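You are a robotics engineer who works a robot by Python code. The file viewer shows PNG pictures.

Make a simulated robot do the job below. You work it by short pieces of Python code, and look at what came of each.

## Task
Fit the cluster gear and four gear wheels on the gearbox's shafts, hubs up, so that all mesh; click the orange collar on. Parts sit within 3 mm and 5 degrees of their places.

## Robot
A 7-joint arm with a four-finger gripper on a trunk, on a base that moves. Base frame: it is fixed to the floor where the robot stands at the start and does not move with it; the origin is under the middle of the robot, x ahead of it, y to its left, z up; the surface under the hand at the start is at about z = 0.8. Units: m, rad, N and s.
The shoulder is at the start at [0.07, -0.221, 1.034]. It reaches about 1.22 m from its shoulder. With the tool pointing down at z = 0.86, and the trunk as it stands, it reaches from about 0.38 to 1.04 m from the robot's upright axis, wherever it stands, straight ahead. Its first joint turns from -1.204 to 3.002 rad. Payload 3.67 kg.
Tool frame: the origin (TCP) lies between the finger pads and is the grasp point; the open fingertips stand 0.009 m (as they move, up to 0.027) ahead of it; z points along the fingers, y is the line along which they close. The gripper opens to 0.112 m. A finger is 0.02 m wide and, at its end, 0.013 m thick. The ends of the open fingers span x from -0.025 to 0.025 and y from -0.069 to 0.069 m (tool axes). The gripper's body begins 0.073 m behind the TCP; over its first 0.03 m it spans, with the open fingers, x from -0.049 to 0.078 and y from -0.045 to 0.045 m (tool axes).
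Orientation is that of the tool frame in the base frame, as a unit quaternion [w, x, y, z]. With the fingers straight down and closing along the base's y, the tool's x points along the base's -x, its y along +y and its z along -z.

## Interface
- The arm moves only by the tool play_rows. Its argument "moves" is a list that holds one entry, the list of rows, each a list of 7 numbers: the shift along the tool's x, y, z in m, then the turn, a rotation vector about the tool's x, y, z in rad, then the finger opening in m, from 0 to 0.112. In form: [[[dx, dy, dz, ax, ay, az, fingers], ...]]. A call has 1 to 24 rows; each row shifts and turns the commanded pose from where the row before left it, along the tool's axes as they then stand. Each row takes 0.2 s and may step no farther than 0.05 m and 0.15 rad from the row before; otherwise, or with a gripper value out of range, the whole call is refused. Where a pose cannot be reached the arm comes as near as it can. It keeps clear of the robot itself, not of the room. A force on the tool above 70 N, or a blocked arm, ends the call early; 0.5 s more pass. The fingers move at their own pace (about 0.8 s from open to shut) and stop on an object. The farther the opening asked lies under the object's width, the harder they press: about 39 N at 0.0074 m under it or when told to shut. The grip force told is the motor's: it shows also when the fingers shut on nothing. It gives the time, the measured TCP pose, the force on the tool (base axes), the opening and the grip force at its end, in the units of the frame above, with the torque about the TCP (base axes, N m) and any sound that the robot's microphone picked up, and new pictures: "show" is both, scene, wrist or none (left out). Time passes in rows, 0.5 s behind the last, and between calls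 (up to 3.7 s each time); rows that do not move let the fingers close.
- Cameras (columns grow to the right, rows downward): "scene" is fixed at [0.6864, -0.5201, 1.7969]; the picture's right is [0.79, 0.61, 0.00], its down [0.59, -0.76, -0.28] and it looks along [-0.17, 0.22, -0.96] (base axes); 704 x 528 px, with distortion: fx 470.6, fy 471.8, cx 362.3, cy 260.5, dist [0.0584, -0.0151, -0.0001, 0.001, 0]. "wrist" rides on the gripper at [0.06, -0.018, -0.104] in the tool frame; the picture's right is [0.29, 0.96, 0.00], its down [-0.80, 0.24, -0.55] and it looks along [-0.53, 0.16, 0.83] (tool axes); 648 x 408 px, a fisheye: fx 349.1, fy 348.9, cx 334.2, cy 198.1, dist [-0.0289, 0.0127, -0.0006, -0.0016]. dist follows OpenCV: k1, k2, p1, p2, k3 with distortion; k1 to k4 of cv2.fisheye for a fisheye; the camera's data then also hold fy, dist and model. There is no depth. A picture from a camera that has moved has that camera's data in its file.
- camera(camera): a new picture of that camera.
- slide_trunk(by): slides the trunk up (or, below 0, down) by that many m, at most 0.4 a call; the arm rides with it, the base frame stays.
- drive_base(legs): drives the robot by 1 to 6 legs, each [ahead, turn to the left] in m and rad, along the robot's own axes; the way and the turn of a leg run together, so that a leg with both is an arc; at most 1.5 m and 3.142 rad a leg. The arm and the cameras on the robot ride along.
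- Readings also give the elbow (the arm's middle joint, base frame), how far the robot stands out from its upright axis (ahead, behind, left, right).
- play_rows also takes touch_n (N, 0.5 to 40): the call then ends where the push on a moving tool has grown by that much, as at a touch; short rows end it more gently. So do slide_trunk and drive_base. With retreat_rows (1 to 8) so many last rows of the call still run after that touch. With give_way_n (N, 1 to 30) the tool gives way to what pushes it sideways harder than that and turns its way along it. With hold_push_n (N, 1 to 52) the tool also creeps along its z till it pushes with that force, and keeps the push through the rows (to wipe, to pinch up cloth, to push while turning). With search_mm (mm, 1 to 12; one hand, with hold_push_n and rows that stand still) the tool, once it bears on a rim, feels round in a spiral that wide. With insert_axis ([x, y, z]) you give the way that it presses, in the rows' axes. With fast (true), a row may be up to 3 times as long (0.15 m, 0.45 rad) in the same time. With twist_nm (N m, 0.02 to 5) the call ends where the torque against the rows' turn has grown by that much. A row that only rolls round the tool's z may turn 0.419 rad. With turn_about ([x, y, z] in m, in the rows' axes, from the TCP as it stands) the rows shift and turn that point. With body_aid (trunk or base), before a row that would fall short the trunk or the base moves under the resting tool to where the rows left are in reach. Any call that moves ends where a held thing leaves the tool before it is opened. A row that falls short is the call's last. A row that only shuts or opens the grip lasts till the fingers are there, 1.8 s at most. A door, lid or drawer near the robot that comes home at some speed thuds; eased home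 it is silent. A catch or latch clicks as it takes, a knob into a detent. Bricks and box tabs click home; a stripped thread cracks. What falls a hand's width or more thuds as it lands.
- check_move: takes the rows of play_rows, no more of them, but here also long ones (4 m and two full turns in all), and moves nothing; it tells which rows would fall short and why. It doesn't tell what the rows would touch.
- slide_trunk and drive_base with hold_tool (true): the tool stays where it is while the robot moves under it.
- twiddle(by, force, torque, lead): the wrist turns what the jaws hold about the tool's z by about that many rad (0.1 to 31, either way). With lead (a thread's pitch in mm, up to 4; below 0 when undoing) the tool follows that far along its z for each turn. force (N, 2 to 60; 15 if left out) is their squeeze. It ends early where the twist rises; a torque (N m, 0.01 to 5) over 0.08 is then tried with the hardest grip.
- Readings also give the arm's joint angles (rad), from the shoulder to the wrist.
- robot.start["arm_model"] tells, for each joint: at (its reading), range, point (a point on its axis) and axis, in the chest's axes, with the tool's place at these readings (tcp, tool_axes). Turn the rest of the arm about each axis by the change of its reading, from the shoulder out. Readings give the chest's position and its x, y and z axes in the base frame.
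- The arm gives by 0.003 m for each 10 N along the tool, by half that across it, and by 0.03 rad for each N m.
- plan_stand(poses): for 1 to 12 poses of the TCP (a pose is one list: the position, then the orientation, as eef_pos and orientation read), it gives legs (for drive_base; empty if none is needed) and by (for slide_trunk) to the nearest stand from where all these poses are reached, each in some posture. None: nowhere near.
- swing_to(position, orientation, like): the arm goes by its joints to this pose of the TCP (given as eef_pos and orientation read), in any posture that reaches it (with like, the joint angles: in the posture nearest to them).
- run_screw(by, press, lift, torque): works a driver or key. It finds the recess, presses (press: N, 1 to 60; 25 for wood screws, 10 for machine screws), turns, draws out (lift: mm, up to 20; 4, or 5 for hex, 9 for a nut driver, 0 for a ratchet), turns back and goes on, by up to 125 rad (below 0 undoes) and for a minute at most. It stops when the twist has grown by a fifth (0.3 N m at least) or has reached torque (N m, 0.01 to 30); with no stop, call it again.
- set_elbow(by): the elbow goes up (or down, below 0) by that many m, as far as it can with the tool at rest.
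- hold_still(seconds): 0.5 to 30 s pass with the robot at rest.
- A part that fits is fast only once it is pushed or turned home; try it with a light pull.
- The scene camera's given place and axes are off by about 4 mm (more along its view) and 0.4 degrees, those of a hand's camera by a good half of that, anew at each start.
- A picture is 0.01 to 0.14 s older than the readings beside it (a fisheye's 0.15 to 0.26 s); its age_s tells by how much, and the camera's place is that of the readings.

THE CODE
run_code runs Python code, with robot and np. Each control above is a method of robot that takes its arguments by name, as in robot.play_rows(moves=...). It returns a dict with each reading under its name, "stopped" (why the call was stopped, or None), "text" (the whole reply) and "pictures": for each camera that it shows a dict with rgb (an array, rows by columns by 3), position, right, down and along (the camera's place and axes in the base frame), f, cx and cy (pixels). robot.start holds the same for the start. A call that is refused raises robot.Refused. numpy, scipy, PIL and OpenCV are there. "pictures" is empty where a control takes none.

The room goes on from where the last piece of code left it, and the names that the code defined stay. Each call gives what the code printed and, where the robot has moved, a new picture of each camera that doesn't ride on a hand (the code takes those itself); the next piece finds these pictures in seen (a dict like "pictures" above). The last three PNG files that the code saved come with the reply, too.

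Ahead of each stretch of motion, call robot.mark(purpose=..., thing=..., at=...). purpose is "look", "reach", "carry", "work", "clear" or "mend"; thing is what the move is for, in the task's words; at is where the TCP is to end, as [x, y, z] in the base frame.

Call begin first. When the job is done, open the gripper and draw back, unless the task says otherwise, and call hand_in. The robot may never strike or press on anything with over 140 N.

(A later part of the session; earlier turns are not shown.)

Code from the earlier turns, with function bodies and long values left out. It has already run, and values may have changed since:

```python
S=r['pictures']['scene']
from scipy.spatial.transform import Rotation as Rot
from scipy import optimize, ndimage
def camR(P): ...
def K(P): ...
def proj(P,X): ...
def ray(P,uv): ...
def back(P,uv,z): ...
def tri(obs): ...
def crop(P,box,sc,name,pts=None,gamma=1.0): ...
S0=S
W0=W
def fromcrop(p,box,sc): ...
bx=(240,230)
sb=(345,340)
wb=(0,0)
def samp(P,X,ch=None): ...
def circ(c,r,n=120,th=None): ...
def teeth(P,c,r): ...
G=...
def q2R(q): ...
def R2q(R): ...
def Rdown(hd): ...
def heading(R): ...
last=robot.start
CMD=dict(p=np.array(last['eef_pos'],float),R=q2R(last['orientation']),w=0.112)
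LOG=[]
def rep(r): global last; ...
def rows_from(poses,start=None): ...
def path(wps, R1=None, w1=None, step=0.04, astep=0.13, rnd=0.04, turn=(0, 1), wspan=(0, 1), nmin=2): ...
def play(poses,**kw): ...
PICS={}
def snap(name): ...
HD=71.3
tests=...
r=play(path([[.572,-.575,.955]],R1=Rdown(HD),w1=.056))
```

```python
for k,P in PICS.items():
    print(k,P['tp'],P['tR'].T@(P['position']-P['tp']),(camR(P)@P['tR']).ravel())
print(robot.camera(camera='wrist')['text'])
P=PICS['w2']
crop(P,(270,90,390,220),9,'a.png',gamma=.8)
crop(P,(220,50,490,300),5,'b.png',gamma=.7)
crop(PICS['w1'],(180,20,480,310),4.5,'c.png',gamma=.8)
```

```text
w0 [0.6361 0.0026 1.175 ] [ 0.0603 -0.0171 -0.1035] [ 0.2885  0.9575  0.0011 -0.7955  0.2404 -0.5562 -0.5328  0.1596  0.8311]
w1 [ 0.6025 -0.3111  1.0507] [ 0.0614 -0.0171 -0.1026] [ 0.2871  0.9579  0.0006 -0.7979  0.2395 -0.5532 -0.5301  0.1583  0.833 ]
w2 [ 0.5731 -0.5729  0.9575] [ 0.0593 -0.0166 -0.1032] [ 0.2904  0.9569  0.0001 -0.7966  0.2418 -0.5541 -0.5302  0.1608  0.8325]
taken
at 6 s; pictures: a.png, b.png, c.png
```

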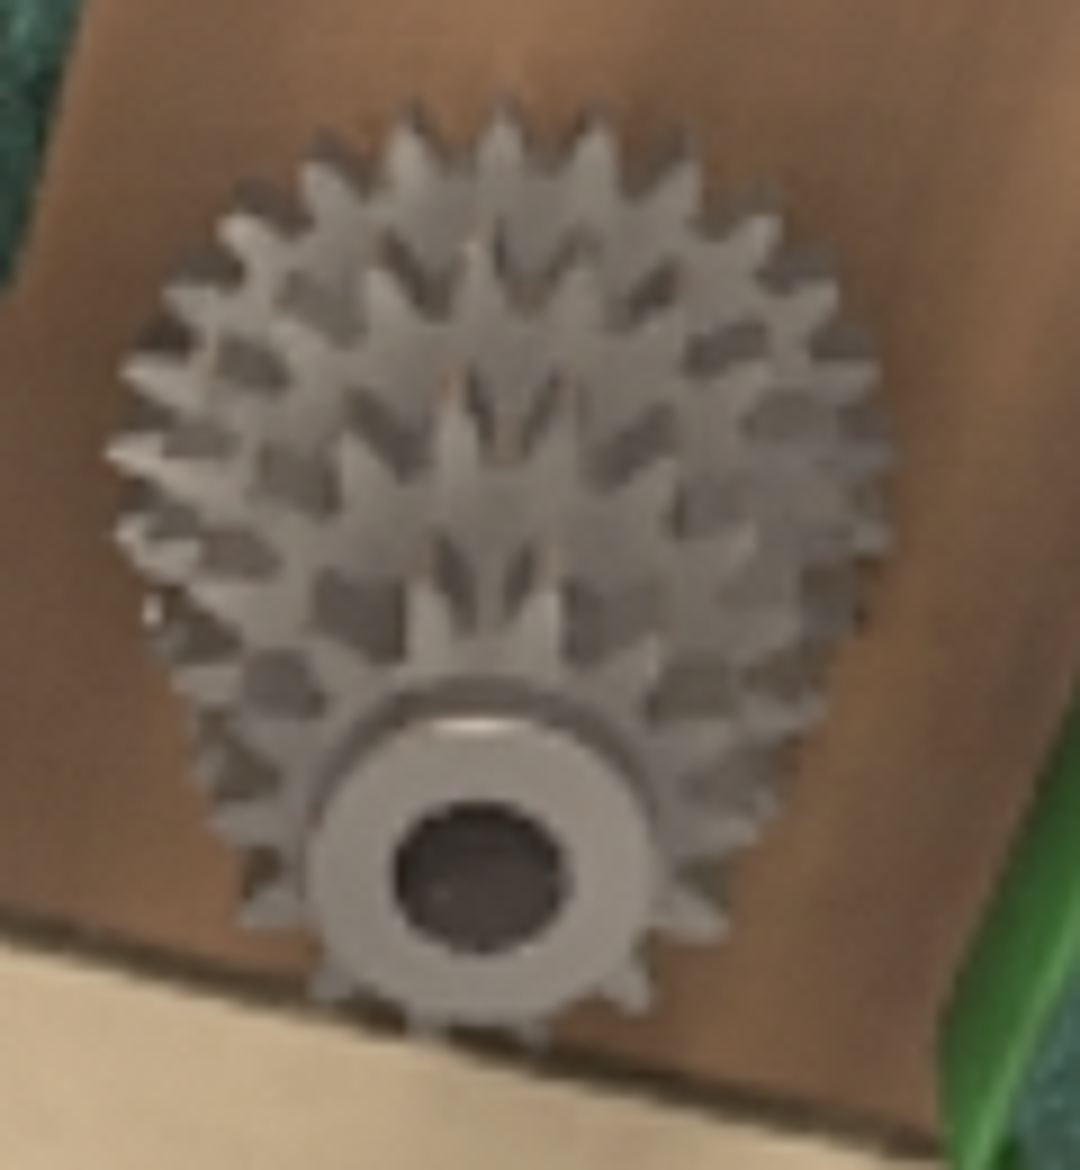

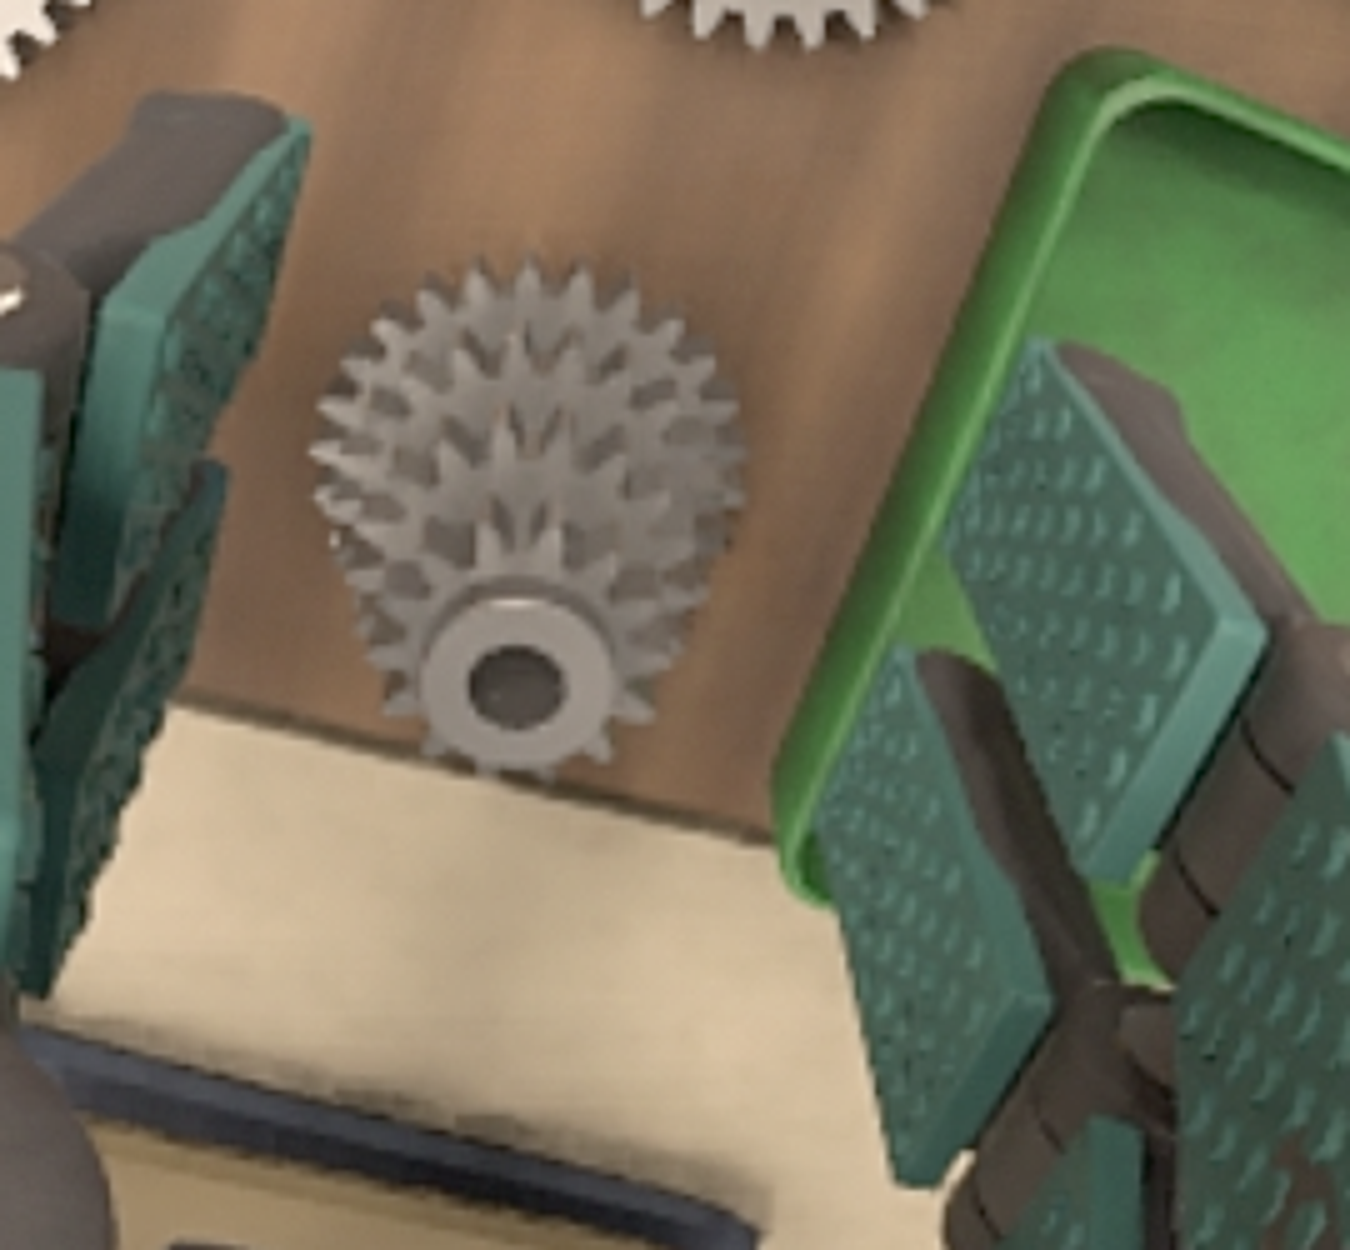

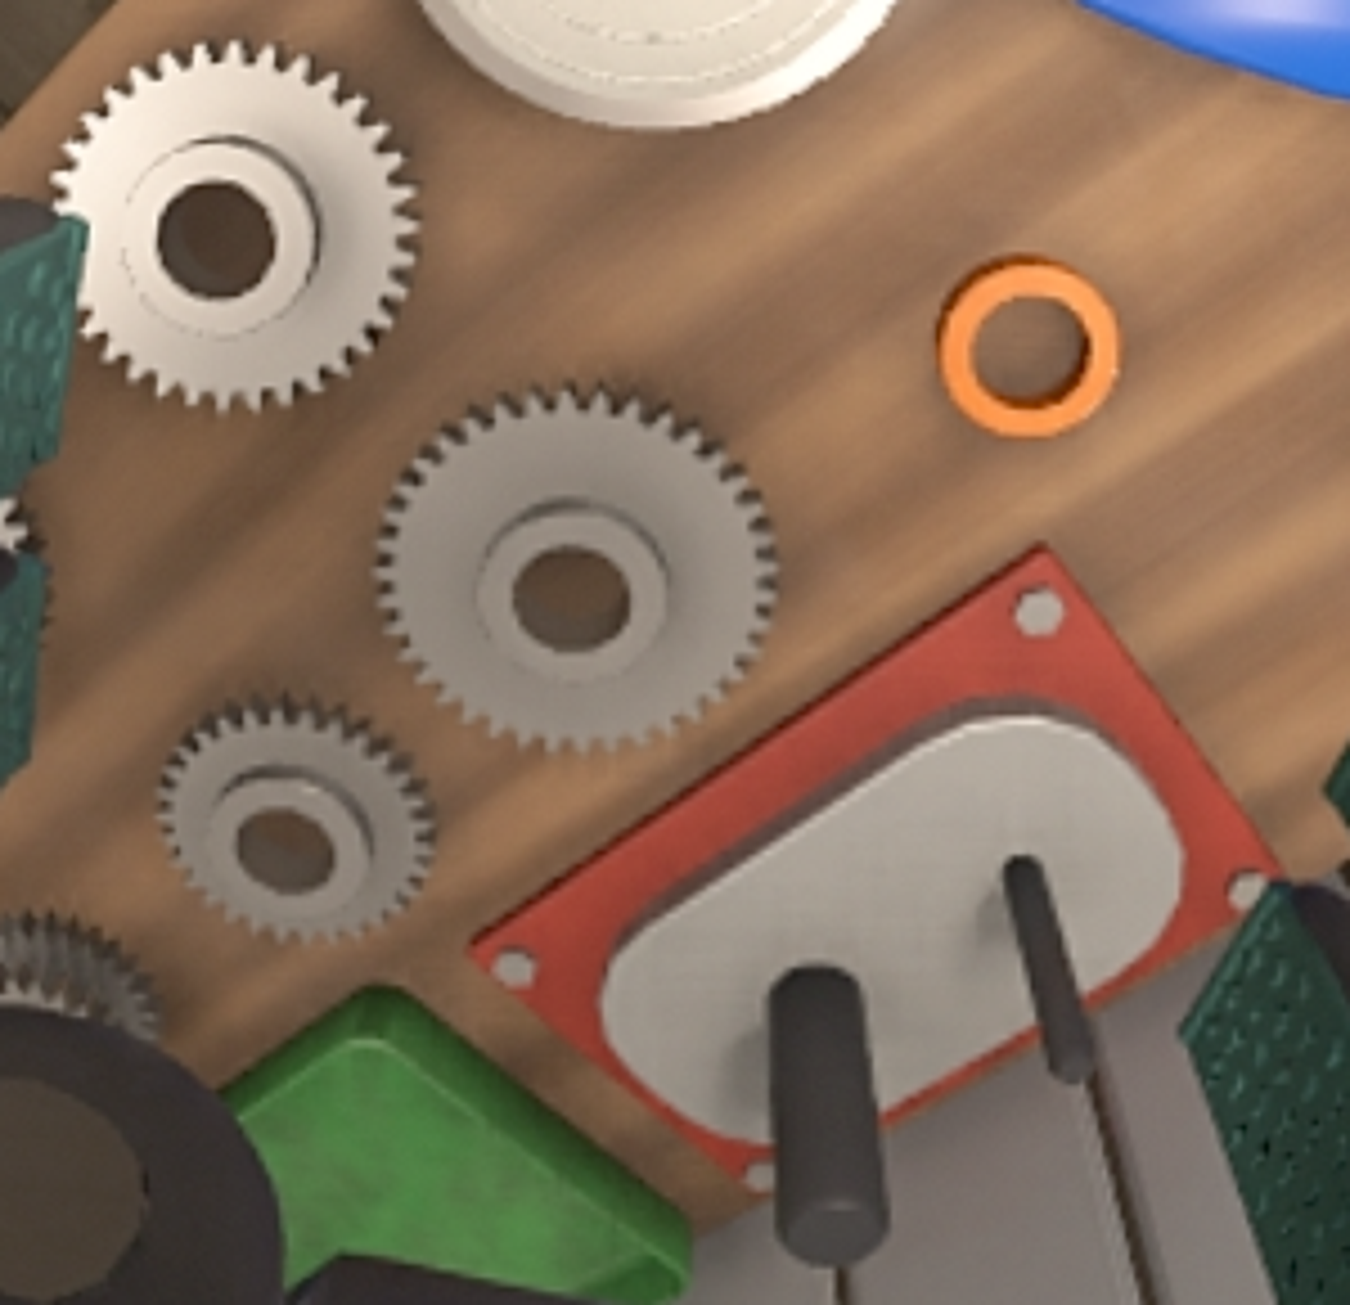

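```python
Rm=np.array([[0.2885,0.9575,0],[-0.7967,0.2400,-0.5546],[-0.5310,0.1600,0.8321]]); u_,_,v_=np.linalg.svd(Rm); Rm=u_@v_
tm=np.array([.06,-.018,-.104])
def toolpose(P):
    Rt=camR(P).T@Rm; return P['position']-Rt@tm,Rt
for k,P in PICS.items():
    p,R=toolpose(P); print(k,p,heading(R),R[:,2])
CAL=dict(w=np.zeros(6),s=np.zeros(6))
def cor(P,cal=None):
    cal=CAL if cal is None else cal; Q=dict(P)
    if P['model']=='fisheye':
        p,Rt=toolpose(P); Q['position']=p+Rt@(tm+cal['w'][:3]); R=Rm@Rot.from_rotvec(cal['w'][3:]).as_matrix().T@Rt.T
    else:
        Q['position']=P['position']+cal['s'][:3]; R=camR(P)@Rot.from_rotvec(cal['s'][3:]).as_matrix().T
    Q['right'],Q['down'],Q['along']=R; return Q
def intool(P,cal=None):
    cal=CAL if cal is None else cal; Q=dict(P); Q['position']=tm+cal['w'][:3]
    Q['right'],Q['down'],Q['along']=Rm@Rot.from_rotvec(cal['w'][3:]).as_matrix().T; return Q
def edges(P,c,r,pol,span=3,ch=None,th=None,n=60,ming=3):
    th=np.linspace(0,2*np.pi,n,endpoint=False) if th is None else th
    a=proj(P,circ(c,r,th=th)); b=proj(P,circ(c,r,th=th+1e-3)); o=proj(P,circ(c,r*1.01,th=th))
    t=b-a; nn=np.c_[t[:,1],-t[:,0]]; nn/=np.linalg.norm(nn,axis=1)[:,None]; nn*=np.sign((nn*(o-a)).sum(1))[:,None]
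    A=P['rgb'].astype(float); g=A.mean(2) if ch is None else A@np.array(ch,float)
    s=np.arange(-span-1,span+1.01,.1); out=[]
    for p,d in zip(a,nn):
        q=p+s[:,None]*d
        if q.min()<0 or q[:,0].max()>g.shape[1]-1 or q[:,1].max()>g.shape[0]-1: continue
        v=ndimage.map_coordinates(g,[q[:,1],q[:,0]],order=1); dv=ndimage.gaussian_filter1d(v,6,order=1,mode='nearest')*10
        dv=np.abs(dv) if pol==0 else dv*pol
        i=np.argmax(dv[10:-10])+10
        if dv[i]>ming and 10<i<len(s)-11: out.append(q[i])
    return np.array(out).reshape(-1,2)
def cres(P,uv,c,r):
    X=back(P,uv,c[2]); d=X[:,:2]-c[:2]; return (np.linalg.norm(d,axis=1)-r)*P['f']/np.linalg.norm(np.array(c)-P['position'])
def fitc(P,c,r,pol,span=3,fixr=False,**kw):
    c=np.array(c,float)
    for sp in (span,2,1.5):
        uv=edges(P,c,r,pol,sp,**kw)
        o=optimize.least_squares(lambda p:cres(P,uv,np.array([p[0],p[1],c[2]]),r if fixr else p[2]),[c[0],c[1],r],loss='cauchy',f_scale=.3,x_scale=.001)
        c[:2]=o.x[:2]; r=o.x[2]
    return c,r,uv,np.median(np.abs(o.fun))
PICS['s0']=S0
cb=(180,20)
init={'g1':(.81,.0143,1,None,{'s0':fromcrop((451,730),bx,5),'w1':fromcrop((285,851),cb,4.5),'w2':(378,7)}),
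'g2':(.81,.0143,1,None,{'s0':fromcrop((508,328),bx,5),'w1':fromcrop((216,239),cb,4.5)}),
'g3':(.81,.0143,1,None,{'s0':fromcrop((667,565),bx,5),'w1':fromcrop((571,598),cb,4.5)}),
'g4':(.81,.0143,1,None,{'s0':fromcrop((204,494),bx,5),'w2':(177.5,12.5)}),
'cl':(.862,.0063,1,None,{'s0':fromcrop((363,510),(255,380),18),'w2':fromcrop((480,877),(270,90),9)}),
'co':(.802,.0215,-1,[.5,.5,0],{'s0':fromcrop((932,449),bx,5),'w1':fromcrop((1029,351),cb,4.5),'w0':fromcrop((992,288),wb,8)}),
'bA':(.803,.0065,-1,[0,.5,.5],{'s0':fromcrop((105,568),sb,9),'w1':fromcrop((514,968),cb,4.5),'w0':fromcrop((240,162),wb,8),'w2':(478,23)}),
'bB':(.803,.0065,-1,[0,.5,.5],{'s0':fromcrop((752,110),sb,9),'w1':fromcrop((1040,612),cb,4.5),'w0':fromcrop((764,468),wb,8)}),
'bC':(.803,.0065,-1,[0,.5,.5],{'s0':fromcrop((401,1035),sb,9),'w2':(582,81)})}
OBS={}
for n,(z,r0,pol,ch,d) in init.items():
    for k,uv in d.items():
        P=PICS[k]; c,r_,e,res=fitc(P,back(P,uv,z)[0],r0,pol,ch=ch); OBS[(n,k)]=e; print(n,k,c,round(r_,5),len(e),round(res,2))
```

```text
w0 [0.636  0.0034 1.1746] -179.99658594388896 [ 0.0001 -0.0005 -1.    ]
w1 [ 0.6028 -0.3095  1.0492] 104.78049150255254 [ 0.001   0.0043 -1.    ]
w2 [ 0.5743 -0.574   0.9567] 71.15153350134655 [-0.0008  0.005  -1.    ]
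g1 s0 [ 0.6061 -0.5252  0.81  ] 0.01422 60 0.09
g1 w1 [ 0.602  -0.5221  0.81  ] 0.01439 60 0.12
g1 w2 [ 0.6063 -0.5196  0.81  ] 0.0148 35 0.1
g2 s0 [ 0.5212 -0.3808  0.81  ] 0.0141 60 0.1
g2 w1 [ 0.5168 -0.3761  0.81  ] 0.0144 60 0.11
g3 s0 [ 0.6357 -0.4186  0.81  ] 0.0141 60 0.09
g3 w1 [ 0.633  -0.4149  0.81  ] 0.01454 60 0.11
g4 s0 [ 0.465  -0.5138  0.81  ] 0.01423 60 0.09
g4 w2 [ 0.4608 -0.5081  0.81  ] 0.0147 41 0.1
cl s0 [ 0.5651 -0.6333  0.862 ] 0.0061 60 0.05
cl w2 [ 0.5644 -0.634   0.862 ] 0.00665 60 0.11
co s0 [ 0.694  -0.3092  0.802 ] 0.02075 60 0.09
co w1 [ 0.6932 -0.3048  0.802 ] 0.0214 60 0.11
co w0 [ 0.6906 -0.3112  0.802 ] 0.02111 60 0.1
bA s0 [ 0.6808 -0.5328  0.803 ] 0.00615 60 0.09
bA w1 [ 0.6776 -0.5305  0.803 ] 0.006 60 0.25
bA w0 [ 0.6772 -0.5353  0.803 ] 0.00606 60 0.09
bA w2 [ 0.6839 -0.5276  0.803 ] 0.0062 60 0.21
bB s0 [ 0.7368 -0.3621  0.803 ] 0.00629 60 0.1
bB w1 [ 0.7364 -0.3591  0.803 ] 0.00612 60 0.11
bB w0 [ 0.7338 -0.3645  0.803 ] 0.00587 60 0.12
bC s0 [ 0.7902 -0.5687  0.803 ] 0.00598 60 0.08
bC w2 [ 0.7969 -0.5647  0.803 ] 0.00625 60 0.19
at 6 s; pictures: none, as the robot has not moved
```

```python
FE={'g1':[.606,-.522,.81],'g2':[.52,-.379,.81],'g3':[.635,-.417,.81],'g4':[.463,-.51,.81],'cl':[.565,-.633,.865],'co':[.693,-.308,.802],'bA':[.68,-.53,.803],'bB':[.736,-.361,.803],'bC':[.79,-.566,.803]}
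RG={'g1':0,'g2':0,'g3':0,'g4':0,'cl':1,'co':2,'bA':3,'bB':3,'bC':3}; RAD=[.0143,.0063,.021,.0061]
def bundle(verbose=True,extra=None):
    names=list(FE); pk=sorted({k for (_,k) in OBS if k[0]!='s'}); nr=len(RAD)
    def unpack(x):
        cal=dict(w=x[:6],s=x[6:12]); rad=x[12:12+nr]; o=12+nr; fe={n:x[o+3*i:o+3*i+3] for i,n in enumerate(names)}; o+=3*len(names)
        return cal,rad,fe,{k:x[o+6*i:o+6*i+6] for i,k in enumerate(pk)}
    def f(x):
        cal,rad,fe,dp=unpack(x); Q={}
        for k in {k for (_,k) in OBS}:
            q=cor(PICS[k],cal)
            if k in dp:
                q['position']=q['position']+dp[k][:3]; q['right'],q['down'],q['along']=camR(q)@Rot.from_rotvec(dp[k][3:]).as_matrix().T
            Q[k]=q
        res=[]
        for (n,k),e in OBS.items():
            v=cres(Q[k],e,fe[n],rad[RG[n]]); res.append((v-.7*v.mean())/.15/np.sqrt(30))
        res+=[cal['w'][:3]/.0025,cal['w'][3:]/.004,cal['s'][:3]/np.array([.004,.004,.007]),cal['s'][3:]/.007]
        res+=[np.r_[d[:3]/.0004,d[3:]/.0008] for d in dp.values()]
        res.append(np.array([fe[a][2]-fe['g1'][2] for a in ('g2','g3','g4')]+[fe[a][2]-fe['bA'][2] for a in ('bB','bC')])/.0001)
        if extra: res.append(extra(cal,fe))
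        return np.concatenate(res)
    x0=np.r_[CAL['w'],CAL['s'],RAD,np.ravel([FE[n] for n in names]),np.zeros(6*len(pk))]
    o=optimize.least_squares(f,x0,x_scale=.001,loss='soft_l1',f_scale=2); cal,rad,fe,dp=unpack(o.x)
    sd=np.sqrt(np.diag(np.linalg.inv(o.jac.T@o.jac))); cs,_,fs,_=unpack(sd)
    CAL.update(cal); RAD[:]=list(rad); FE.update(fe)
    if verbose:
        print('cost',o.cost,'\nw',cal['w'],cs['w'],'\ns',cal['s'],cs['s'],'\nrad',rad)
        for n in names: print(n,fe[n],fs[n])
        for k in dp: print(k,dp[k])
bundle()
fb=(220,50)
tips=[((312,125),.025,-1),((226,465),-.005,-1),((1027,340),.025,1),((938,545),.005,1),((893,648),-.005,1),((812,828),-.025,1)]
for cal in (CAL,dict(w=np.zeros(6))):
  T=intool(PICS['w2'],cal)
  for uv,x,s in tips:
    d=ray(T,fromcrop(uv,fb,5))[0]; print(x,s,T['position']+d*(x-T['position'][0])/d[0],T['position']+d*(.024-T['position'][2])/d[2])
```

```text
cost 47.39023045605754 
w [-0.0004  0.0023  0.0006  0.0034 -0.0085 -0.0019] [0.0011 0.0013 0.0024 0.0014 0.0021 0.0028] 
s [ 0.0041  0.0013  0.0042  0.002   0.0047 -0.0003] [0.0034 0.0034 0.0034 0.0036 0.0033 0.0029] 
rad [0.0143 0.0063 0.0209 0.006 ]
g1 [ 0.6056 -0.5219  0.8167] [0.0013 0.0012 0.0028]
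g2 [ 0.521  -0.3776  0.8167] [0.0009 0.0008 0.0028]
g3 [ 0.6354 -0.4154  0.8167] [0.0012 0.001  0.0028]
g4 [ 0.4643 -0.5108  0.8167] [0.001  0.0011 0.0028]
cl [ 0.5658 -0.6293  0.8729] [0.0014 0.0015 0.0027]
co [ 0.6935 -0.3066  0.8099] [0.0013 0.0011 0.0029]
bA [ 0.6803 -0.5294  0.8105] [0.0015 0.0014 0.0028]
bB [ 0.7363 -0.3598  0.8105] [0.0014 0.0012 0.0028]
bC [ 0.7892 -0.5651  0.8104] [0.0019 0.0016 0.0028]
w0 [-0.0002 -0.      0.0001 -0.0004  0.0004 -0.0008]
w1 [ 0.0007 -0.0002  0.0002 -0.0007 -0.0007  0.0022]
w2 [-0.0004  0.0002 -0.0004  0.0002  0.0001 -0.0006]
0.025 -1 [ 0.025  -0.0259  0.0214] [ 0.0243 -0.0261  0.024 ]
-0.005 -1 [-0.005  -0.0263  0.0234] [-0.0053 -0.0263  0.024 ]
0.025 1 [0.025  0.0308 0.0213] [0.0242 0.0318 0.024 ]
0.005 1 [0.005  0.0318 0.0236] [0.0048 0.0319 0.024 ]
-0.005 1 [-0.005   0.0316  0.0227] [-0.0057  0.0321  0.024 ]
-0.025 1 [-0.025   0.0319  0.0228] [-0.0258  0.0324  0.024 ]
0.025 -1 [ 0.025  -0.0282  0.0266] [ 0.0257 -0.028   0.024 ]
-0.005 -1 [-0.005  -0.0285  0.0264] [-0.0038 -0.0283  0.024 ]
0.025 1 [0.025  0.0308 0.0259] [0.0255 0.03   0.024 ]
0.005 1 [0.005  0.0311 0.0266] [0.0061 0.0301 0.024 ]
-0.005 1 [-0.005   0.0307  0.0253] [-0.0044  0.0302  0.024 ]
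-0.025 1 [-0.025   0.0307  0.0249] [-0.0244  0.0304  0.024 ]
at 6 s; pictures: none, as the robot has not moved
```

```python
crop(PICS['w0'],(100,50,220,200),8,'a.png',gamma=.6)
crop(PICS['w0'],(430,140,570,345),6,'b.png',gamma=.6)
crop(PICS['w2'],(370,105,485,300),7,'c.png',gamma=.6)
```

```text
at 6 s; pictures: a.png, b.png, c.png
```

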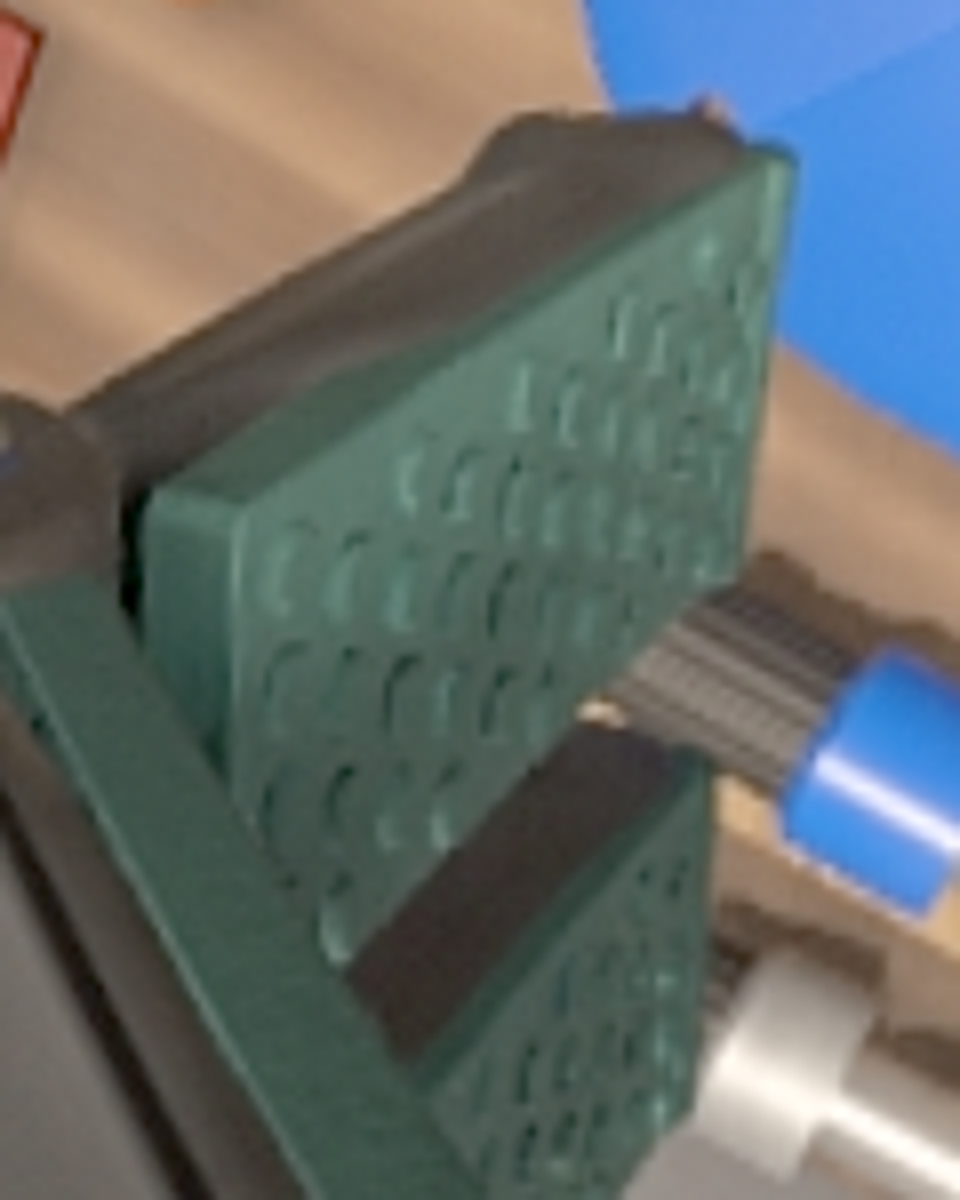

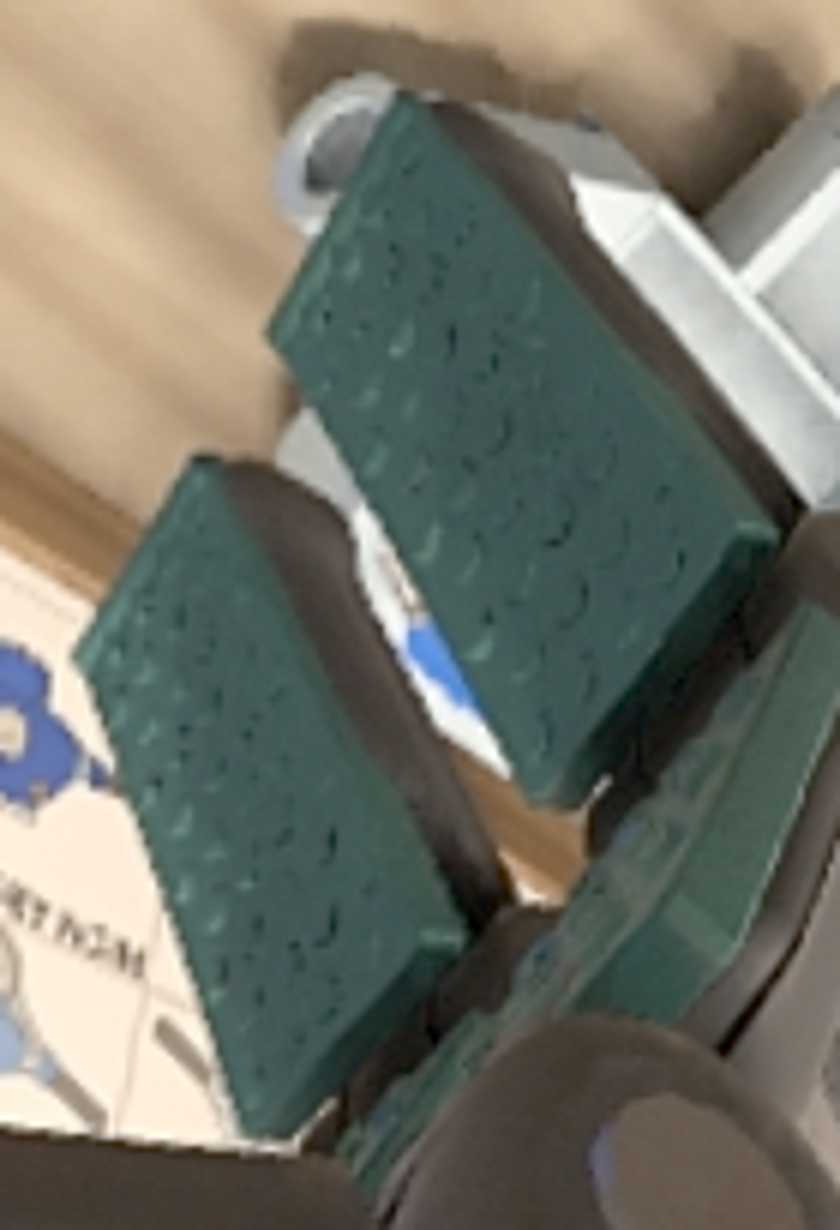

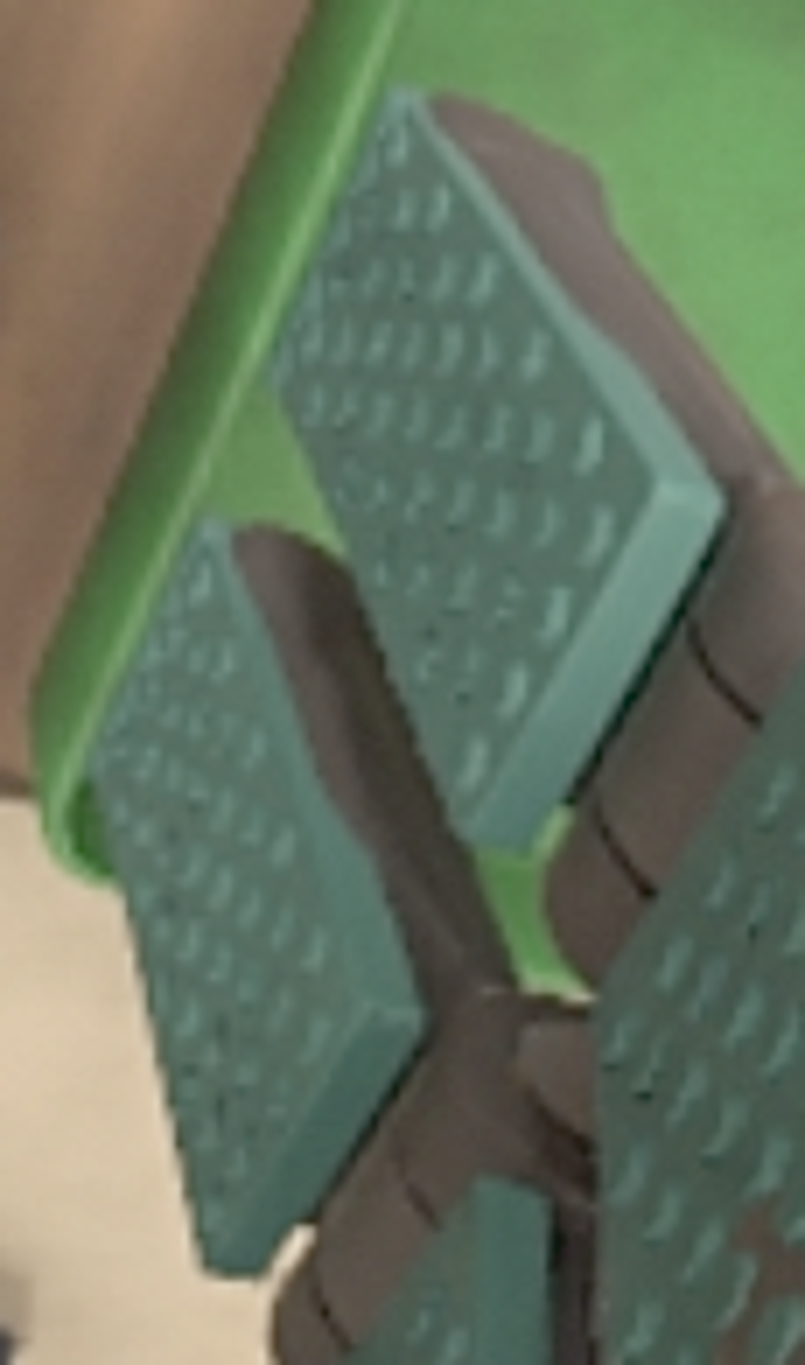

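```python
A_=lambda p:fromcrop(p,(100,50),8); B_=lambda p:fromcrop(p,(430,140),6); C_=lambda p:fromcrop(p,(370,105),7); D_=lambda p:fromcrop(p,(220,50),5)
# (picture idx, uv, x index (2 outer,1 inner, signed), side, rear)
FP=[(0,A_((797,148)),2,-1,0),(0,A_((745,572)),1,-1,0),(0,A_((716,752)),-1,-1,0),(0,A_((695,1110)),-2,-1,0),(0,A_((238,510)),2,-1,1),
(0,B_((397,88)),2,1,0),(0,B_((264,338)),1,1,0),(0,B_((195,452)),-1,1,0),(0,B_((72,658)),-2,1,0),(0,B_((737,528)),2,1,1),(0,B_((530,806)),1,1,1),(0,B_((422,932)),-1,1,1),(0,B_((245,1140)),-2,1,1),
(1,D_((313,121)),2,-1,0),(1,D_((226,462)),-1,-1,0),(1,D_((163,318)),2,-1,1),(1,D_((112,628)),1,-1,1),
(1,C_((393,88)),2,1,0),(1,C_((268,378)),1,1,0),(1,C_((203,517)),-1,1,0),(1,C_((88,762)),-2,1,0),(1,C_((660,480)),2,1,1),(1,C_((462,845)),1,1,1),(1,C_((370,1008)),-1,1,1),(1,C_((203,1277)),-2,1,1)]
def fres(cal,g):
    xo,xi,y0,y1,z0,z1,L,tl=g; T=intool(PICS['w0'],cal)
    X=np.array([[np.sign(xk)*(xo if abs(xk)==2 else xi),s*((y0,y1)[i]+tl*rear),(z0,z1)[i]-L*rear] for i,uv,xk,s,rear in FP])
    return np.r_[((proj(T,X)-np.array([f[1] for f in FP]))/.7).ravel(),(xo-.025)/.0004,(xi-.005)/.0005,(y0-.0563)/.0007,(z0-.009)/.0006,tl/.001]
g0=[.025,.005,.056,.0285,.009,.025,.037,0]
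o=optimize.least_squares(lambda x:np.r_[fres(dict(w=x[:6]),x[6:]),x[:3]/.0025,x[3:6]/.004],np.r_[np.zeros(6),g0],x_scale=.001)
print(o.x,np.sqrt(np.diag(np.linalg.inv(o.jac.T@o.jac))),o.cost); print(o.fun)
def extra(cal,fe):
    g=np.array(gbest); r0=fres(cal,g); return r0-Jg@np.linalg.lstsq(Jg,r0,rcond=None)[0]
gbest=o.x[6:]; Jg=o.jac[:-6,6:]
bundle(extra=extra)
print(optimize.least_squares(lambda g:fres(CAL,g),gbest,x_scale=.001).x)
```

```text
[-0.0006 -0.0011  0.0006  0.001  -0.0015 -0.0003  0.0249  0.0051  0.0566  0.0293  0.009   0.0254  0.0447  0.0014] [0.0006 0.0003 0.0011 0.002  0.0026 0.0014 0.0002 0.0001 0.0005 0.0003 0.0006 0.0007 0.0005 0.0002] 12.477000955810164
[ 0.2172  0.4788 -0.8626 -1.2778  0.6059  1.3179 -0.4145 -1.4399  0.6798  0.3051  0.0855  0.9315 -0.2893 -0.2848  0.1972  0.0115 -0.1388 -0.4599
  0.5277 -0.9944 -0.4989  0.6148  0.8859  0.459  -0.5564  0.4003 -0.4711  0.3218  0.5956  0.991   1.0556 -0.6431 -1.8744  1.2657  0.0619 -0.2858
 -0.4141 -0.1116  0.1385 -0.2226  0.3039  0.3456  0.4283 -0.0377  0.1077 -0.4715 -0.3772 -0.733  -0.1427 -0.3654 -0.3023  0.1372  0.3661 -0.0607
  1.3606 -0.2475 -0.4238  0.2531  0.2562 -0.3808 -0.0725]
cost 62.24293171221169 
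w [-0.0004 -0.0009  0.0014  0.0015 -0.006  -0.    ] [0.0005 0.0003 0.001  0.0011 0.0015 0.0012] 
s [ 0.0013  0.0018 -0.0012  0.0027  0.0051 -0.0023] [0.0029 0.0035 0.0019 0.0036 0.003  0.0016] 
rad [0.0142 0.0062 0.0208 0.006 ]
g1 [ 0.6029 -0.5204  0.8176] [0.0005 0.0007 0.0015]
g2 [ 0.5192 -0.377   0.8176] [0.0005 0.0005 0.0015]
g3 [ 0.6328 -0.4148  0.8176] [0.0005 0.0006 0.0015]
g4 [ 0.4627 -0.5092  0.8176] [0.0006 0.0007 0.0015]
cl [ 0.5631 -0.6273  0.873 ] [0.0005 0.001  0.0016]
co [ 0.6907 -0.3068  0.8113] [0.0006 0.0006 0.0016]
bA [ 0.6771 -0.528   0.8115] [0.0006 0.0008 0.0015]
bB [ 0.7332 -0.3597  0.8115] [0.0007 0.0006 0.0015]
bC [ 0.7853 -0.5637  0.8115] [0.0009 0.0009 0.0015]
w0 [-0.0004  0.0001  0.0001 -0.0002  0.0007 -0.0009]
w1 [ 0.0012 -0.0004  0.0003 -0.0013 -0.001   0.0022]
w2 [-0.0004  0.0002 -0.0004  0.0002  0.0003 -0.0005]
[0.0248 0.0051 0.0563 0.0291 0.0089 0.0251 0.0442 0.0015]
at 6 s; pictures: none, as the robot has not moved
```

```python
Q=cor(PICS['w2']); c=FE['cl'].copy(); E_=lambda p:fromcrop(p,(270,90),9)
def oncyl(Q,uv,c,r):
    d=ray(Q,uv)[0]; o=Q['position'][:2]-c[:2]; a=d[:2]@d[:2]; b=o@d[:2]; t=(-b-np.sqrt(b*b-a*(o@o-r*r)))/a; X=Q['position']+t*d
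    return X[2],np.degrees(np.arctan2(X[1]-c[1],X[0]-c[0]))
for p in [(305,870),(657,880),(482,718),(478,1020)]: print('hub r',np.linalg.norm(back(Q,E_(p),c[2])[0]-c))
for n,p,r_ in [('hub top',(483,718),.013),('hub foot',(485,675),.013),('s4',(420,578),.02),('s4',(553,582),.02),('s3',(455,400),.025),('s3',(570,405),.025),('s2',(477,245),.03),('s2',(585,255),.03),('s1',(503,118),.035),('s1',(600,130),.035),('s1foot',(503,85),.035)]:
    print(n,oncyl(Q,E_(p),c,r_))
pts=[proj(Q,circ(c-[0,0,dz],r_,200)) for dz,r_ in [(0,.013),(.008,.02),(.024,.025),(.04,.03),(.056,.035),(.072,.035)]]
crop(Q,(270,90,390,220),9,'a.png',pts,gamma=.8)
Q1=cor(PICS['w1']); pts=[]
for dz,rr in [(0,None),(.008,0),(.016,0)]:
    pts.append(np.vstack([proj(Q1,circ(FE[n]-[0,0,dz],.023 if rr is None else G[n][1],150)) for n in ('g1','g2','g3')]))
crop(Q1,(200,95,365,240),8,'b.png',pts,gamma=.8)
```

```text
hub r 0.011729403298150256
hub r 0.012942602788142701
hub r 0.01233002292144683
hub r 0.012574023830048088
hub top (np.float64(0.874155197056448), np.float64(83.47950974713022))
hub foot (np.float64(0.868012738907584), np.float64(83.71881988821978))
s4 (np.float64(0.8664371178492937), np.float64(97.87408529851015))
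s4 (np.float64(0.8660384063635812), np.float64(71.49033225068999))
s3 (np.float64(0.847556290370497), np.float64(91.84570966001776))
s3 (np.float64(0.8465330411599914), np.float64(72.40502940944262))
s2 (np.float64(0.82831135138442), np.float64(89.23665284310431))
s2 (np.float64(0.8279085393142889), np.float64(72.99374554828842))
s1 (np.float64(0.8112545499882973), np.float64(86.4035785698506))
s1 (np.float64(0.8110163052509072), np.float64(73.17548133267047))
s1foot (np.float64(0.8020303590772618), np.float64(86.81393779140895))
at 6 s; pictures: a.png, b.png
```

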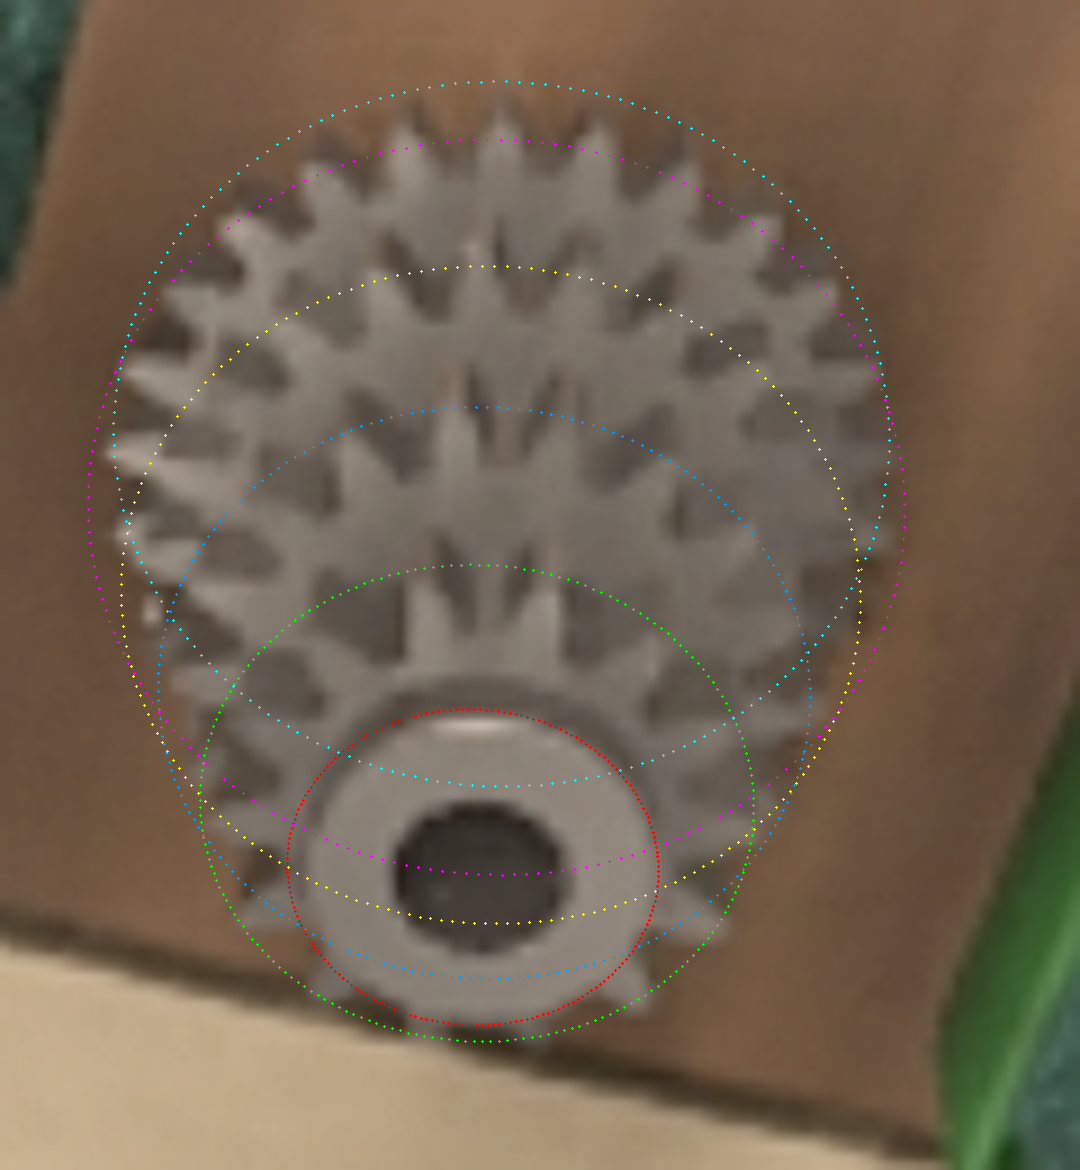

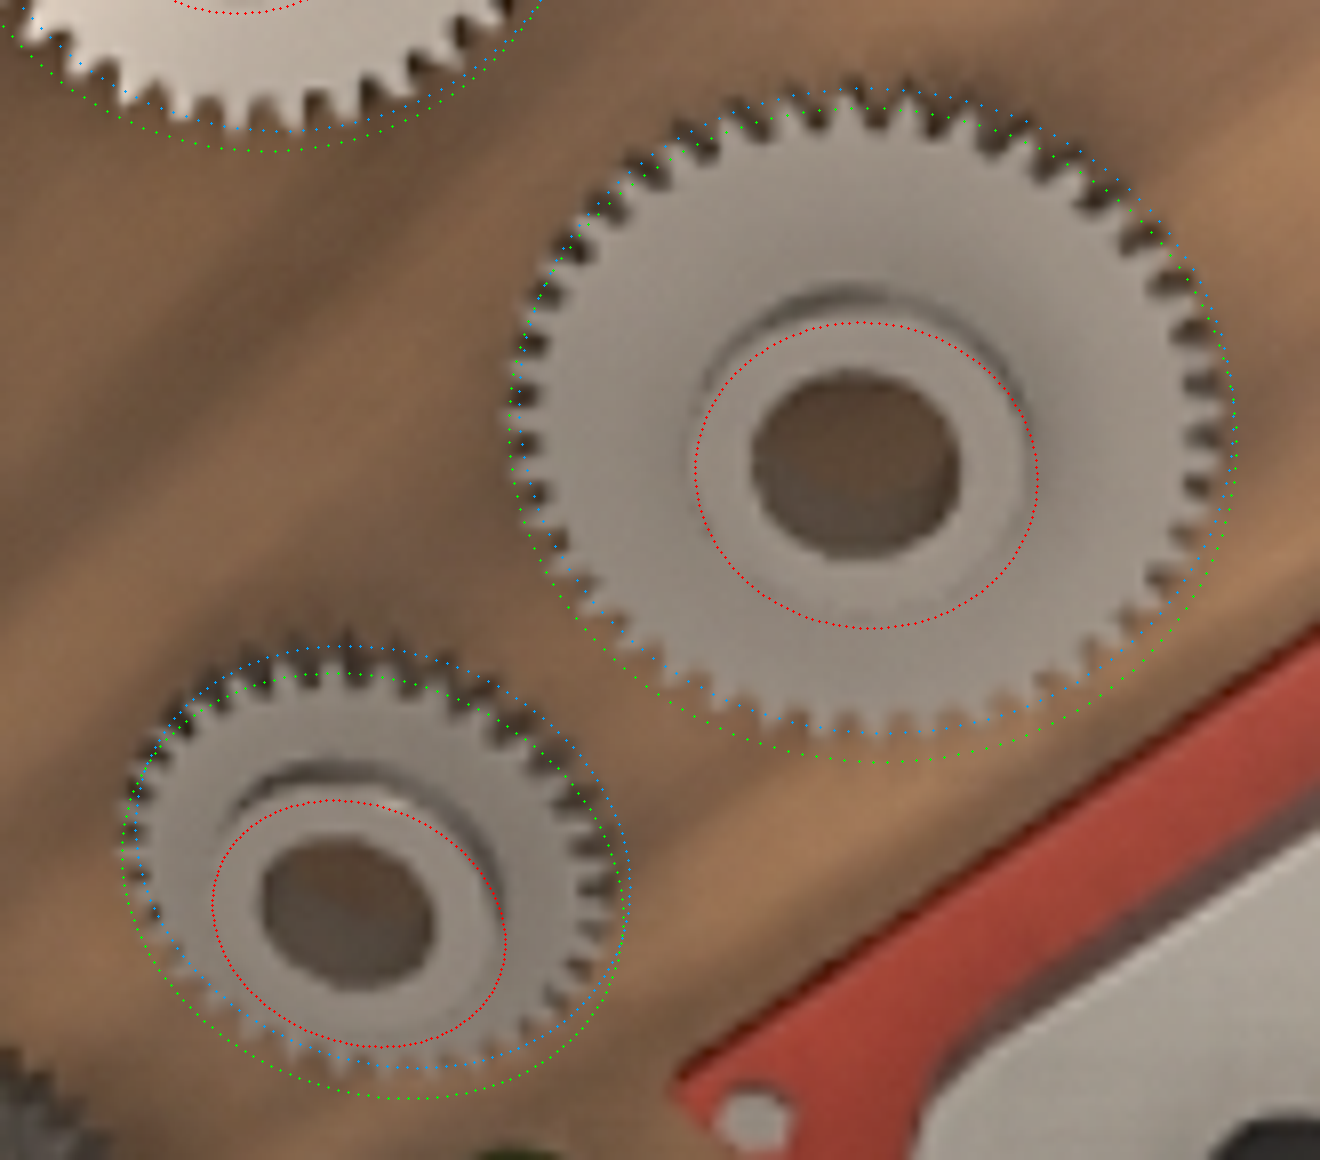

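```python
robot.mark(purpose='reach',thing='cluster gear',at=[0.5635,-0.6275,0.894])
r=play(path([[.5635,-.6275,.935],[.5635,-.6275,.902]],w1=.044,step=.02,rnd=.025))
P=snap('w3'); print(r['joint angles'],r['elbow'],toolpose(P))
```

```text
t 7.6 pos [ 0.5641 -0.6261  0.9044] hd 71.20 zax [ 0.0053  0.0063 -1.    ] F [0.1, 0.3, -0.2] T [0.01, 0.02, 0.02] w 0.0438 gf 0.1 stop None
  > joints allow a turn about the tool's z of: [0.698, -5.236]
   meas-cmd [0.0006 0.0014 0.0024]
[2.773, 1.574, 0.56, 1.901, -1.513, -1.749, 2.234] [0.1052, -0.7421, 1.0363] (array([ 0.5636, -0.6259,  0.904 ]), array([[ 0.3229,  0.9464,  0.0046],
       [ 0.9464, -0.3229,  0.0047],
       [ 0.006 ,  0.0029, -1.    ]]))
at 8 s; pictures: scene, w.png
```

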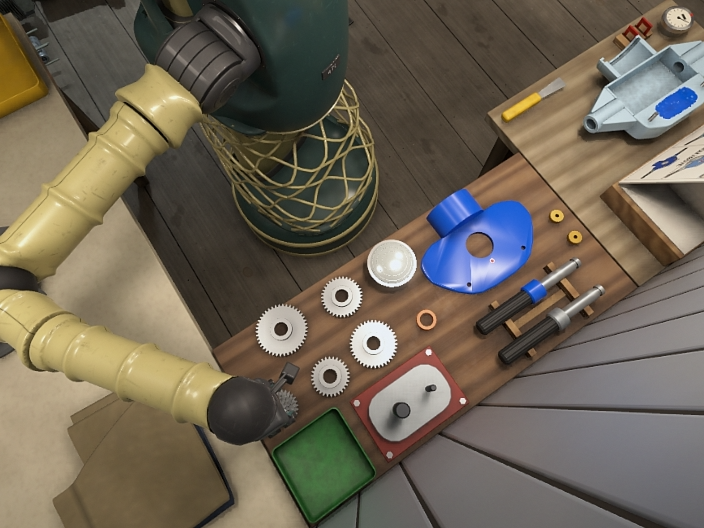

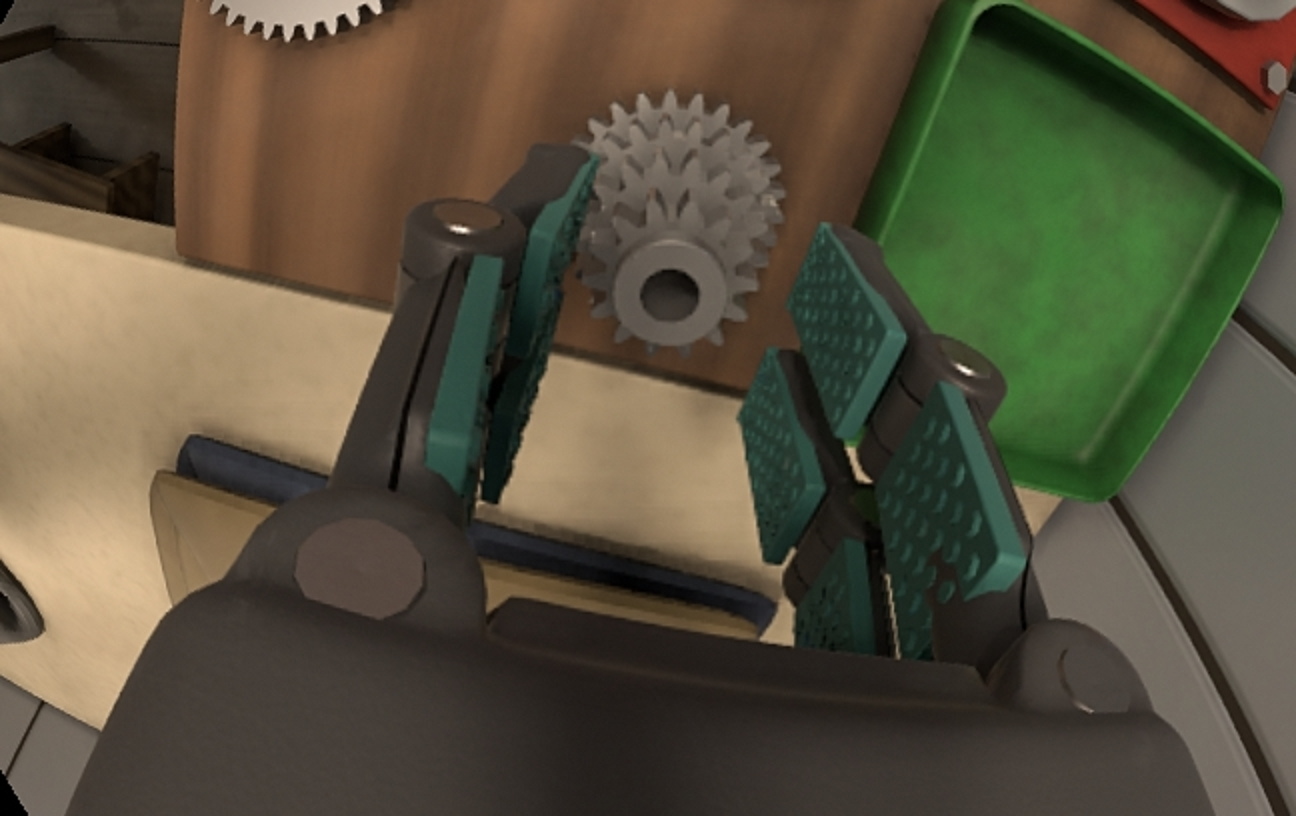

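```python
def toolpose0(P):
    Rt=camR(P).T@Rm; return P['position']-Rt@tm,Rt
for i in range(3):
    q=robot.camera(camera='wrist')['pictures']['wrist']; print(toolpose0(q)[0],toolpose0(q)[1][:,2],q['age_s'],np.abs(q['rgb'].astype(float)-P['rgb']).mean())
def addobs(n,k,pol=None,ch=None,span=6,**kw):
    if pol is None: pol,ch=init[n][2],init[n][3]
    c,r_,e,res=fitc(cor(PICS[k]),FE[n],RAD[RG[n]],pol,span=span,ch=ch,**kw); OBS[(n,k)]=e; print(n,k,c,round(r_,5),len(e),round(res,2)); return c
c=addobs('cl','w3')
bundle(extra=extra)
T=intool(P)
for z in (.028,.030,.032,.034): print(fitc(T,[0,0,z],.0062,1,span=7)[:2])
crop(P,(270,30,430,190),7,'a.png',gamma=.8)
```

```text
[ 0.5636 -0.6259  0.904 ] [ 0.0046  0.0047 -1.    ] 0.21 5.5887824780117805
[ 0.5636 -0.6259  0.904 ] [ 0.0046  0.0047 -1.    ] 0.21 6.945517378762204
[ 0.5636 -0.6259  0.904 ] [ 0.0046  0.0047 -1.    ] 0.21 4.482862049140644
cl w3 [ 0.5625 -0.6275  0.873 ] 0.00627 60 0.16
cost 64.32827659325652 
w [-0.0004 -0.0009  0.0014  0.0016 -0.006   0.0003] [0.0005 0.0003 0.001  0.001  0.0015 0.0011] 
s [ 0.0013  0.0017 -0.0009  0.0027  0.0053 -0.0027] [0.0029 0.0034 0.0018 0.0036 0.003  0.0015] 
rad [0.0142 0.0063 0.0208 0.006 ]
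g1 [ 0.6026 -0.5205  0.8176] [0.0004 0.0006 0.0015]
g2 [ 0.5189 -0.377   0.8176] [0.0004 0.0005 0.0015]
g3 [ 0.6325 -0.4149  0.8176] [0.0004 0.0005 0.0015]
g4 [ 0.4624 -0.5092  0.8176] [0.0005 0.0006 0.0015]
cl [ 0.5627 -0.6274  0.8729] [0.0004 0.0009 0.0016]
co [ 0.6905 -0.3069  0.8113] [0.0006 0.0005 0.0016]
bA [ 0.6768 -0.5281  0.8115] [0.0005 0.0007 0.0015]
bB [ 0.7331 -0.3598  0.8115] [0.0006 0.0006 0.0015]
bC [ 0.7851 -0.5639  0.8115] [0.0008 0.0008 0.0015]
w0 [-0.0004  0.0001  0.0001 -0.0001  0.0008 -0.001 ]
w1 [ 0.0011 -0.0004  0.0003 -0.0013 -0.001   0.0021]
w2 [-0.0007  0.0002 -0.0004  0.0001  0.0004 -0.0006]
w3 [ 0.0002  0.0001 -0.      0.     -0.0001  0.0001]
(array([-0.0007, -0.0011,  0.028 ]), np.float64(0.006141852802306014))
(array([-0.0016, -0.0008,  0.03  ]), np.float64(0.006236100056197495))
(array([-0.0025, -0.0005,  0.032 ]), np.float64(0.0063307903383062))
(array([-0.0034, -0.0003,  0.034 ]), np.float64(0.0064250837085363605))
at 8 s; pictures: a.png
```

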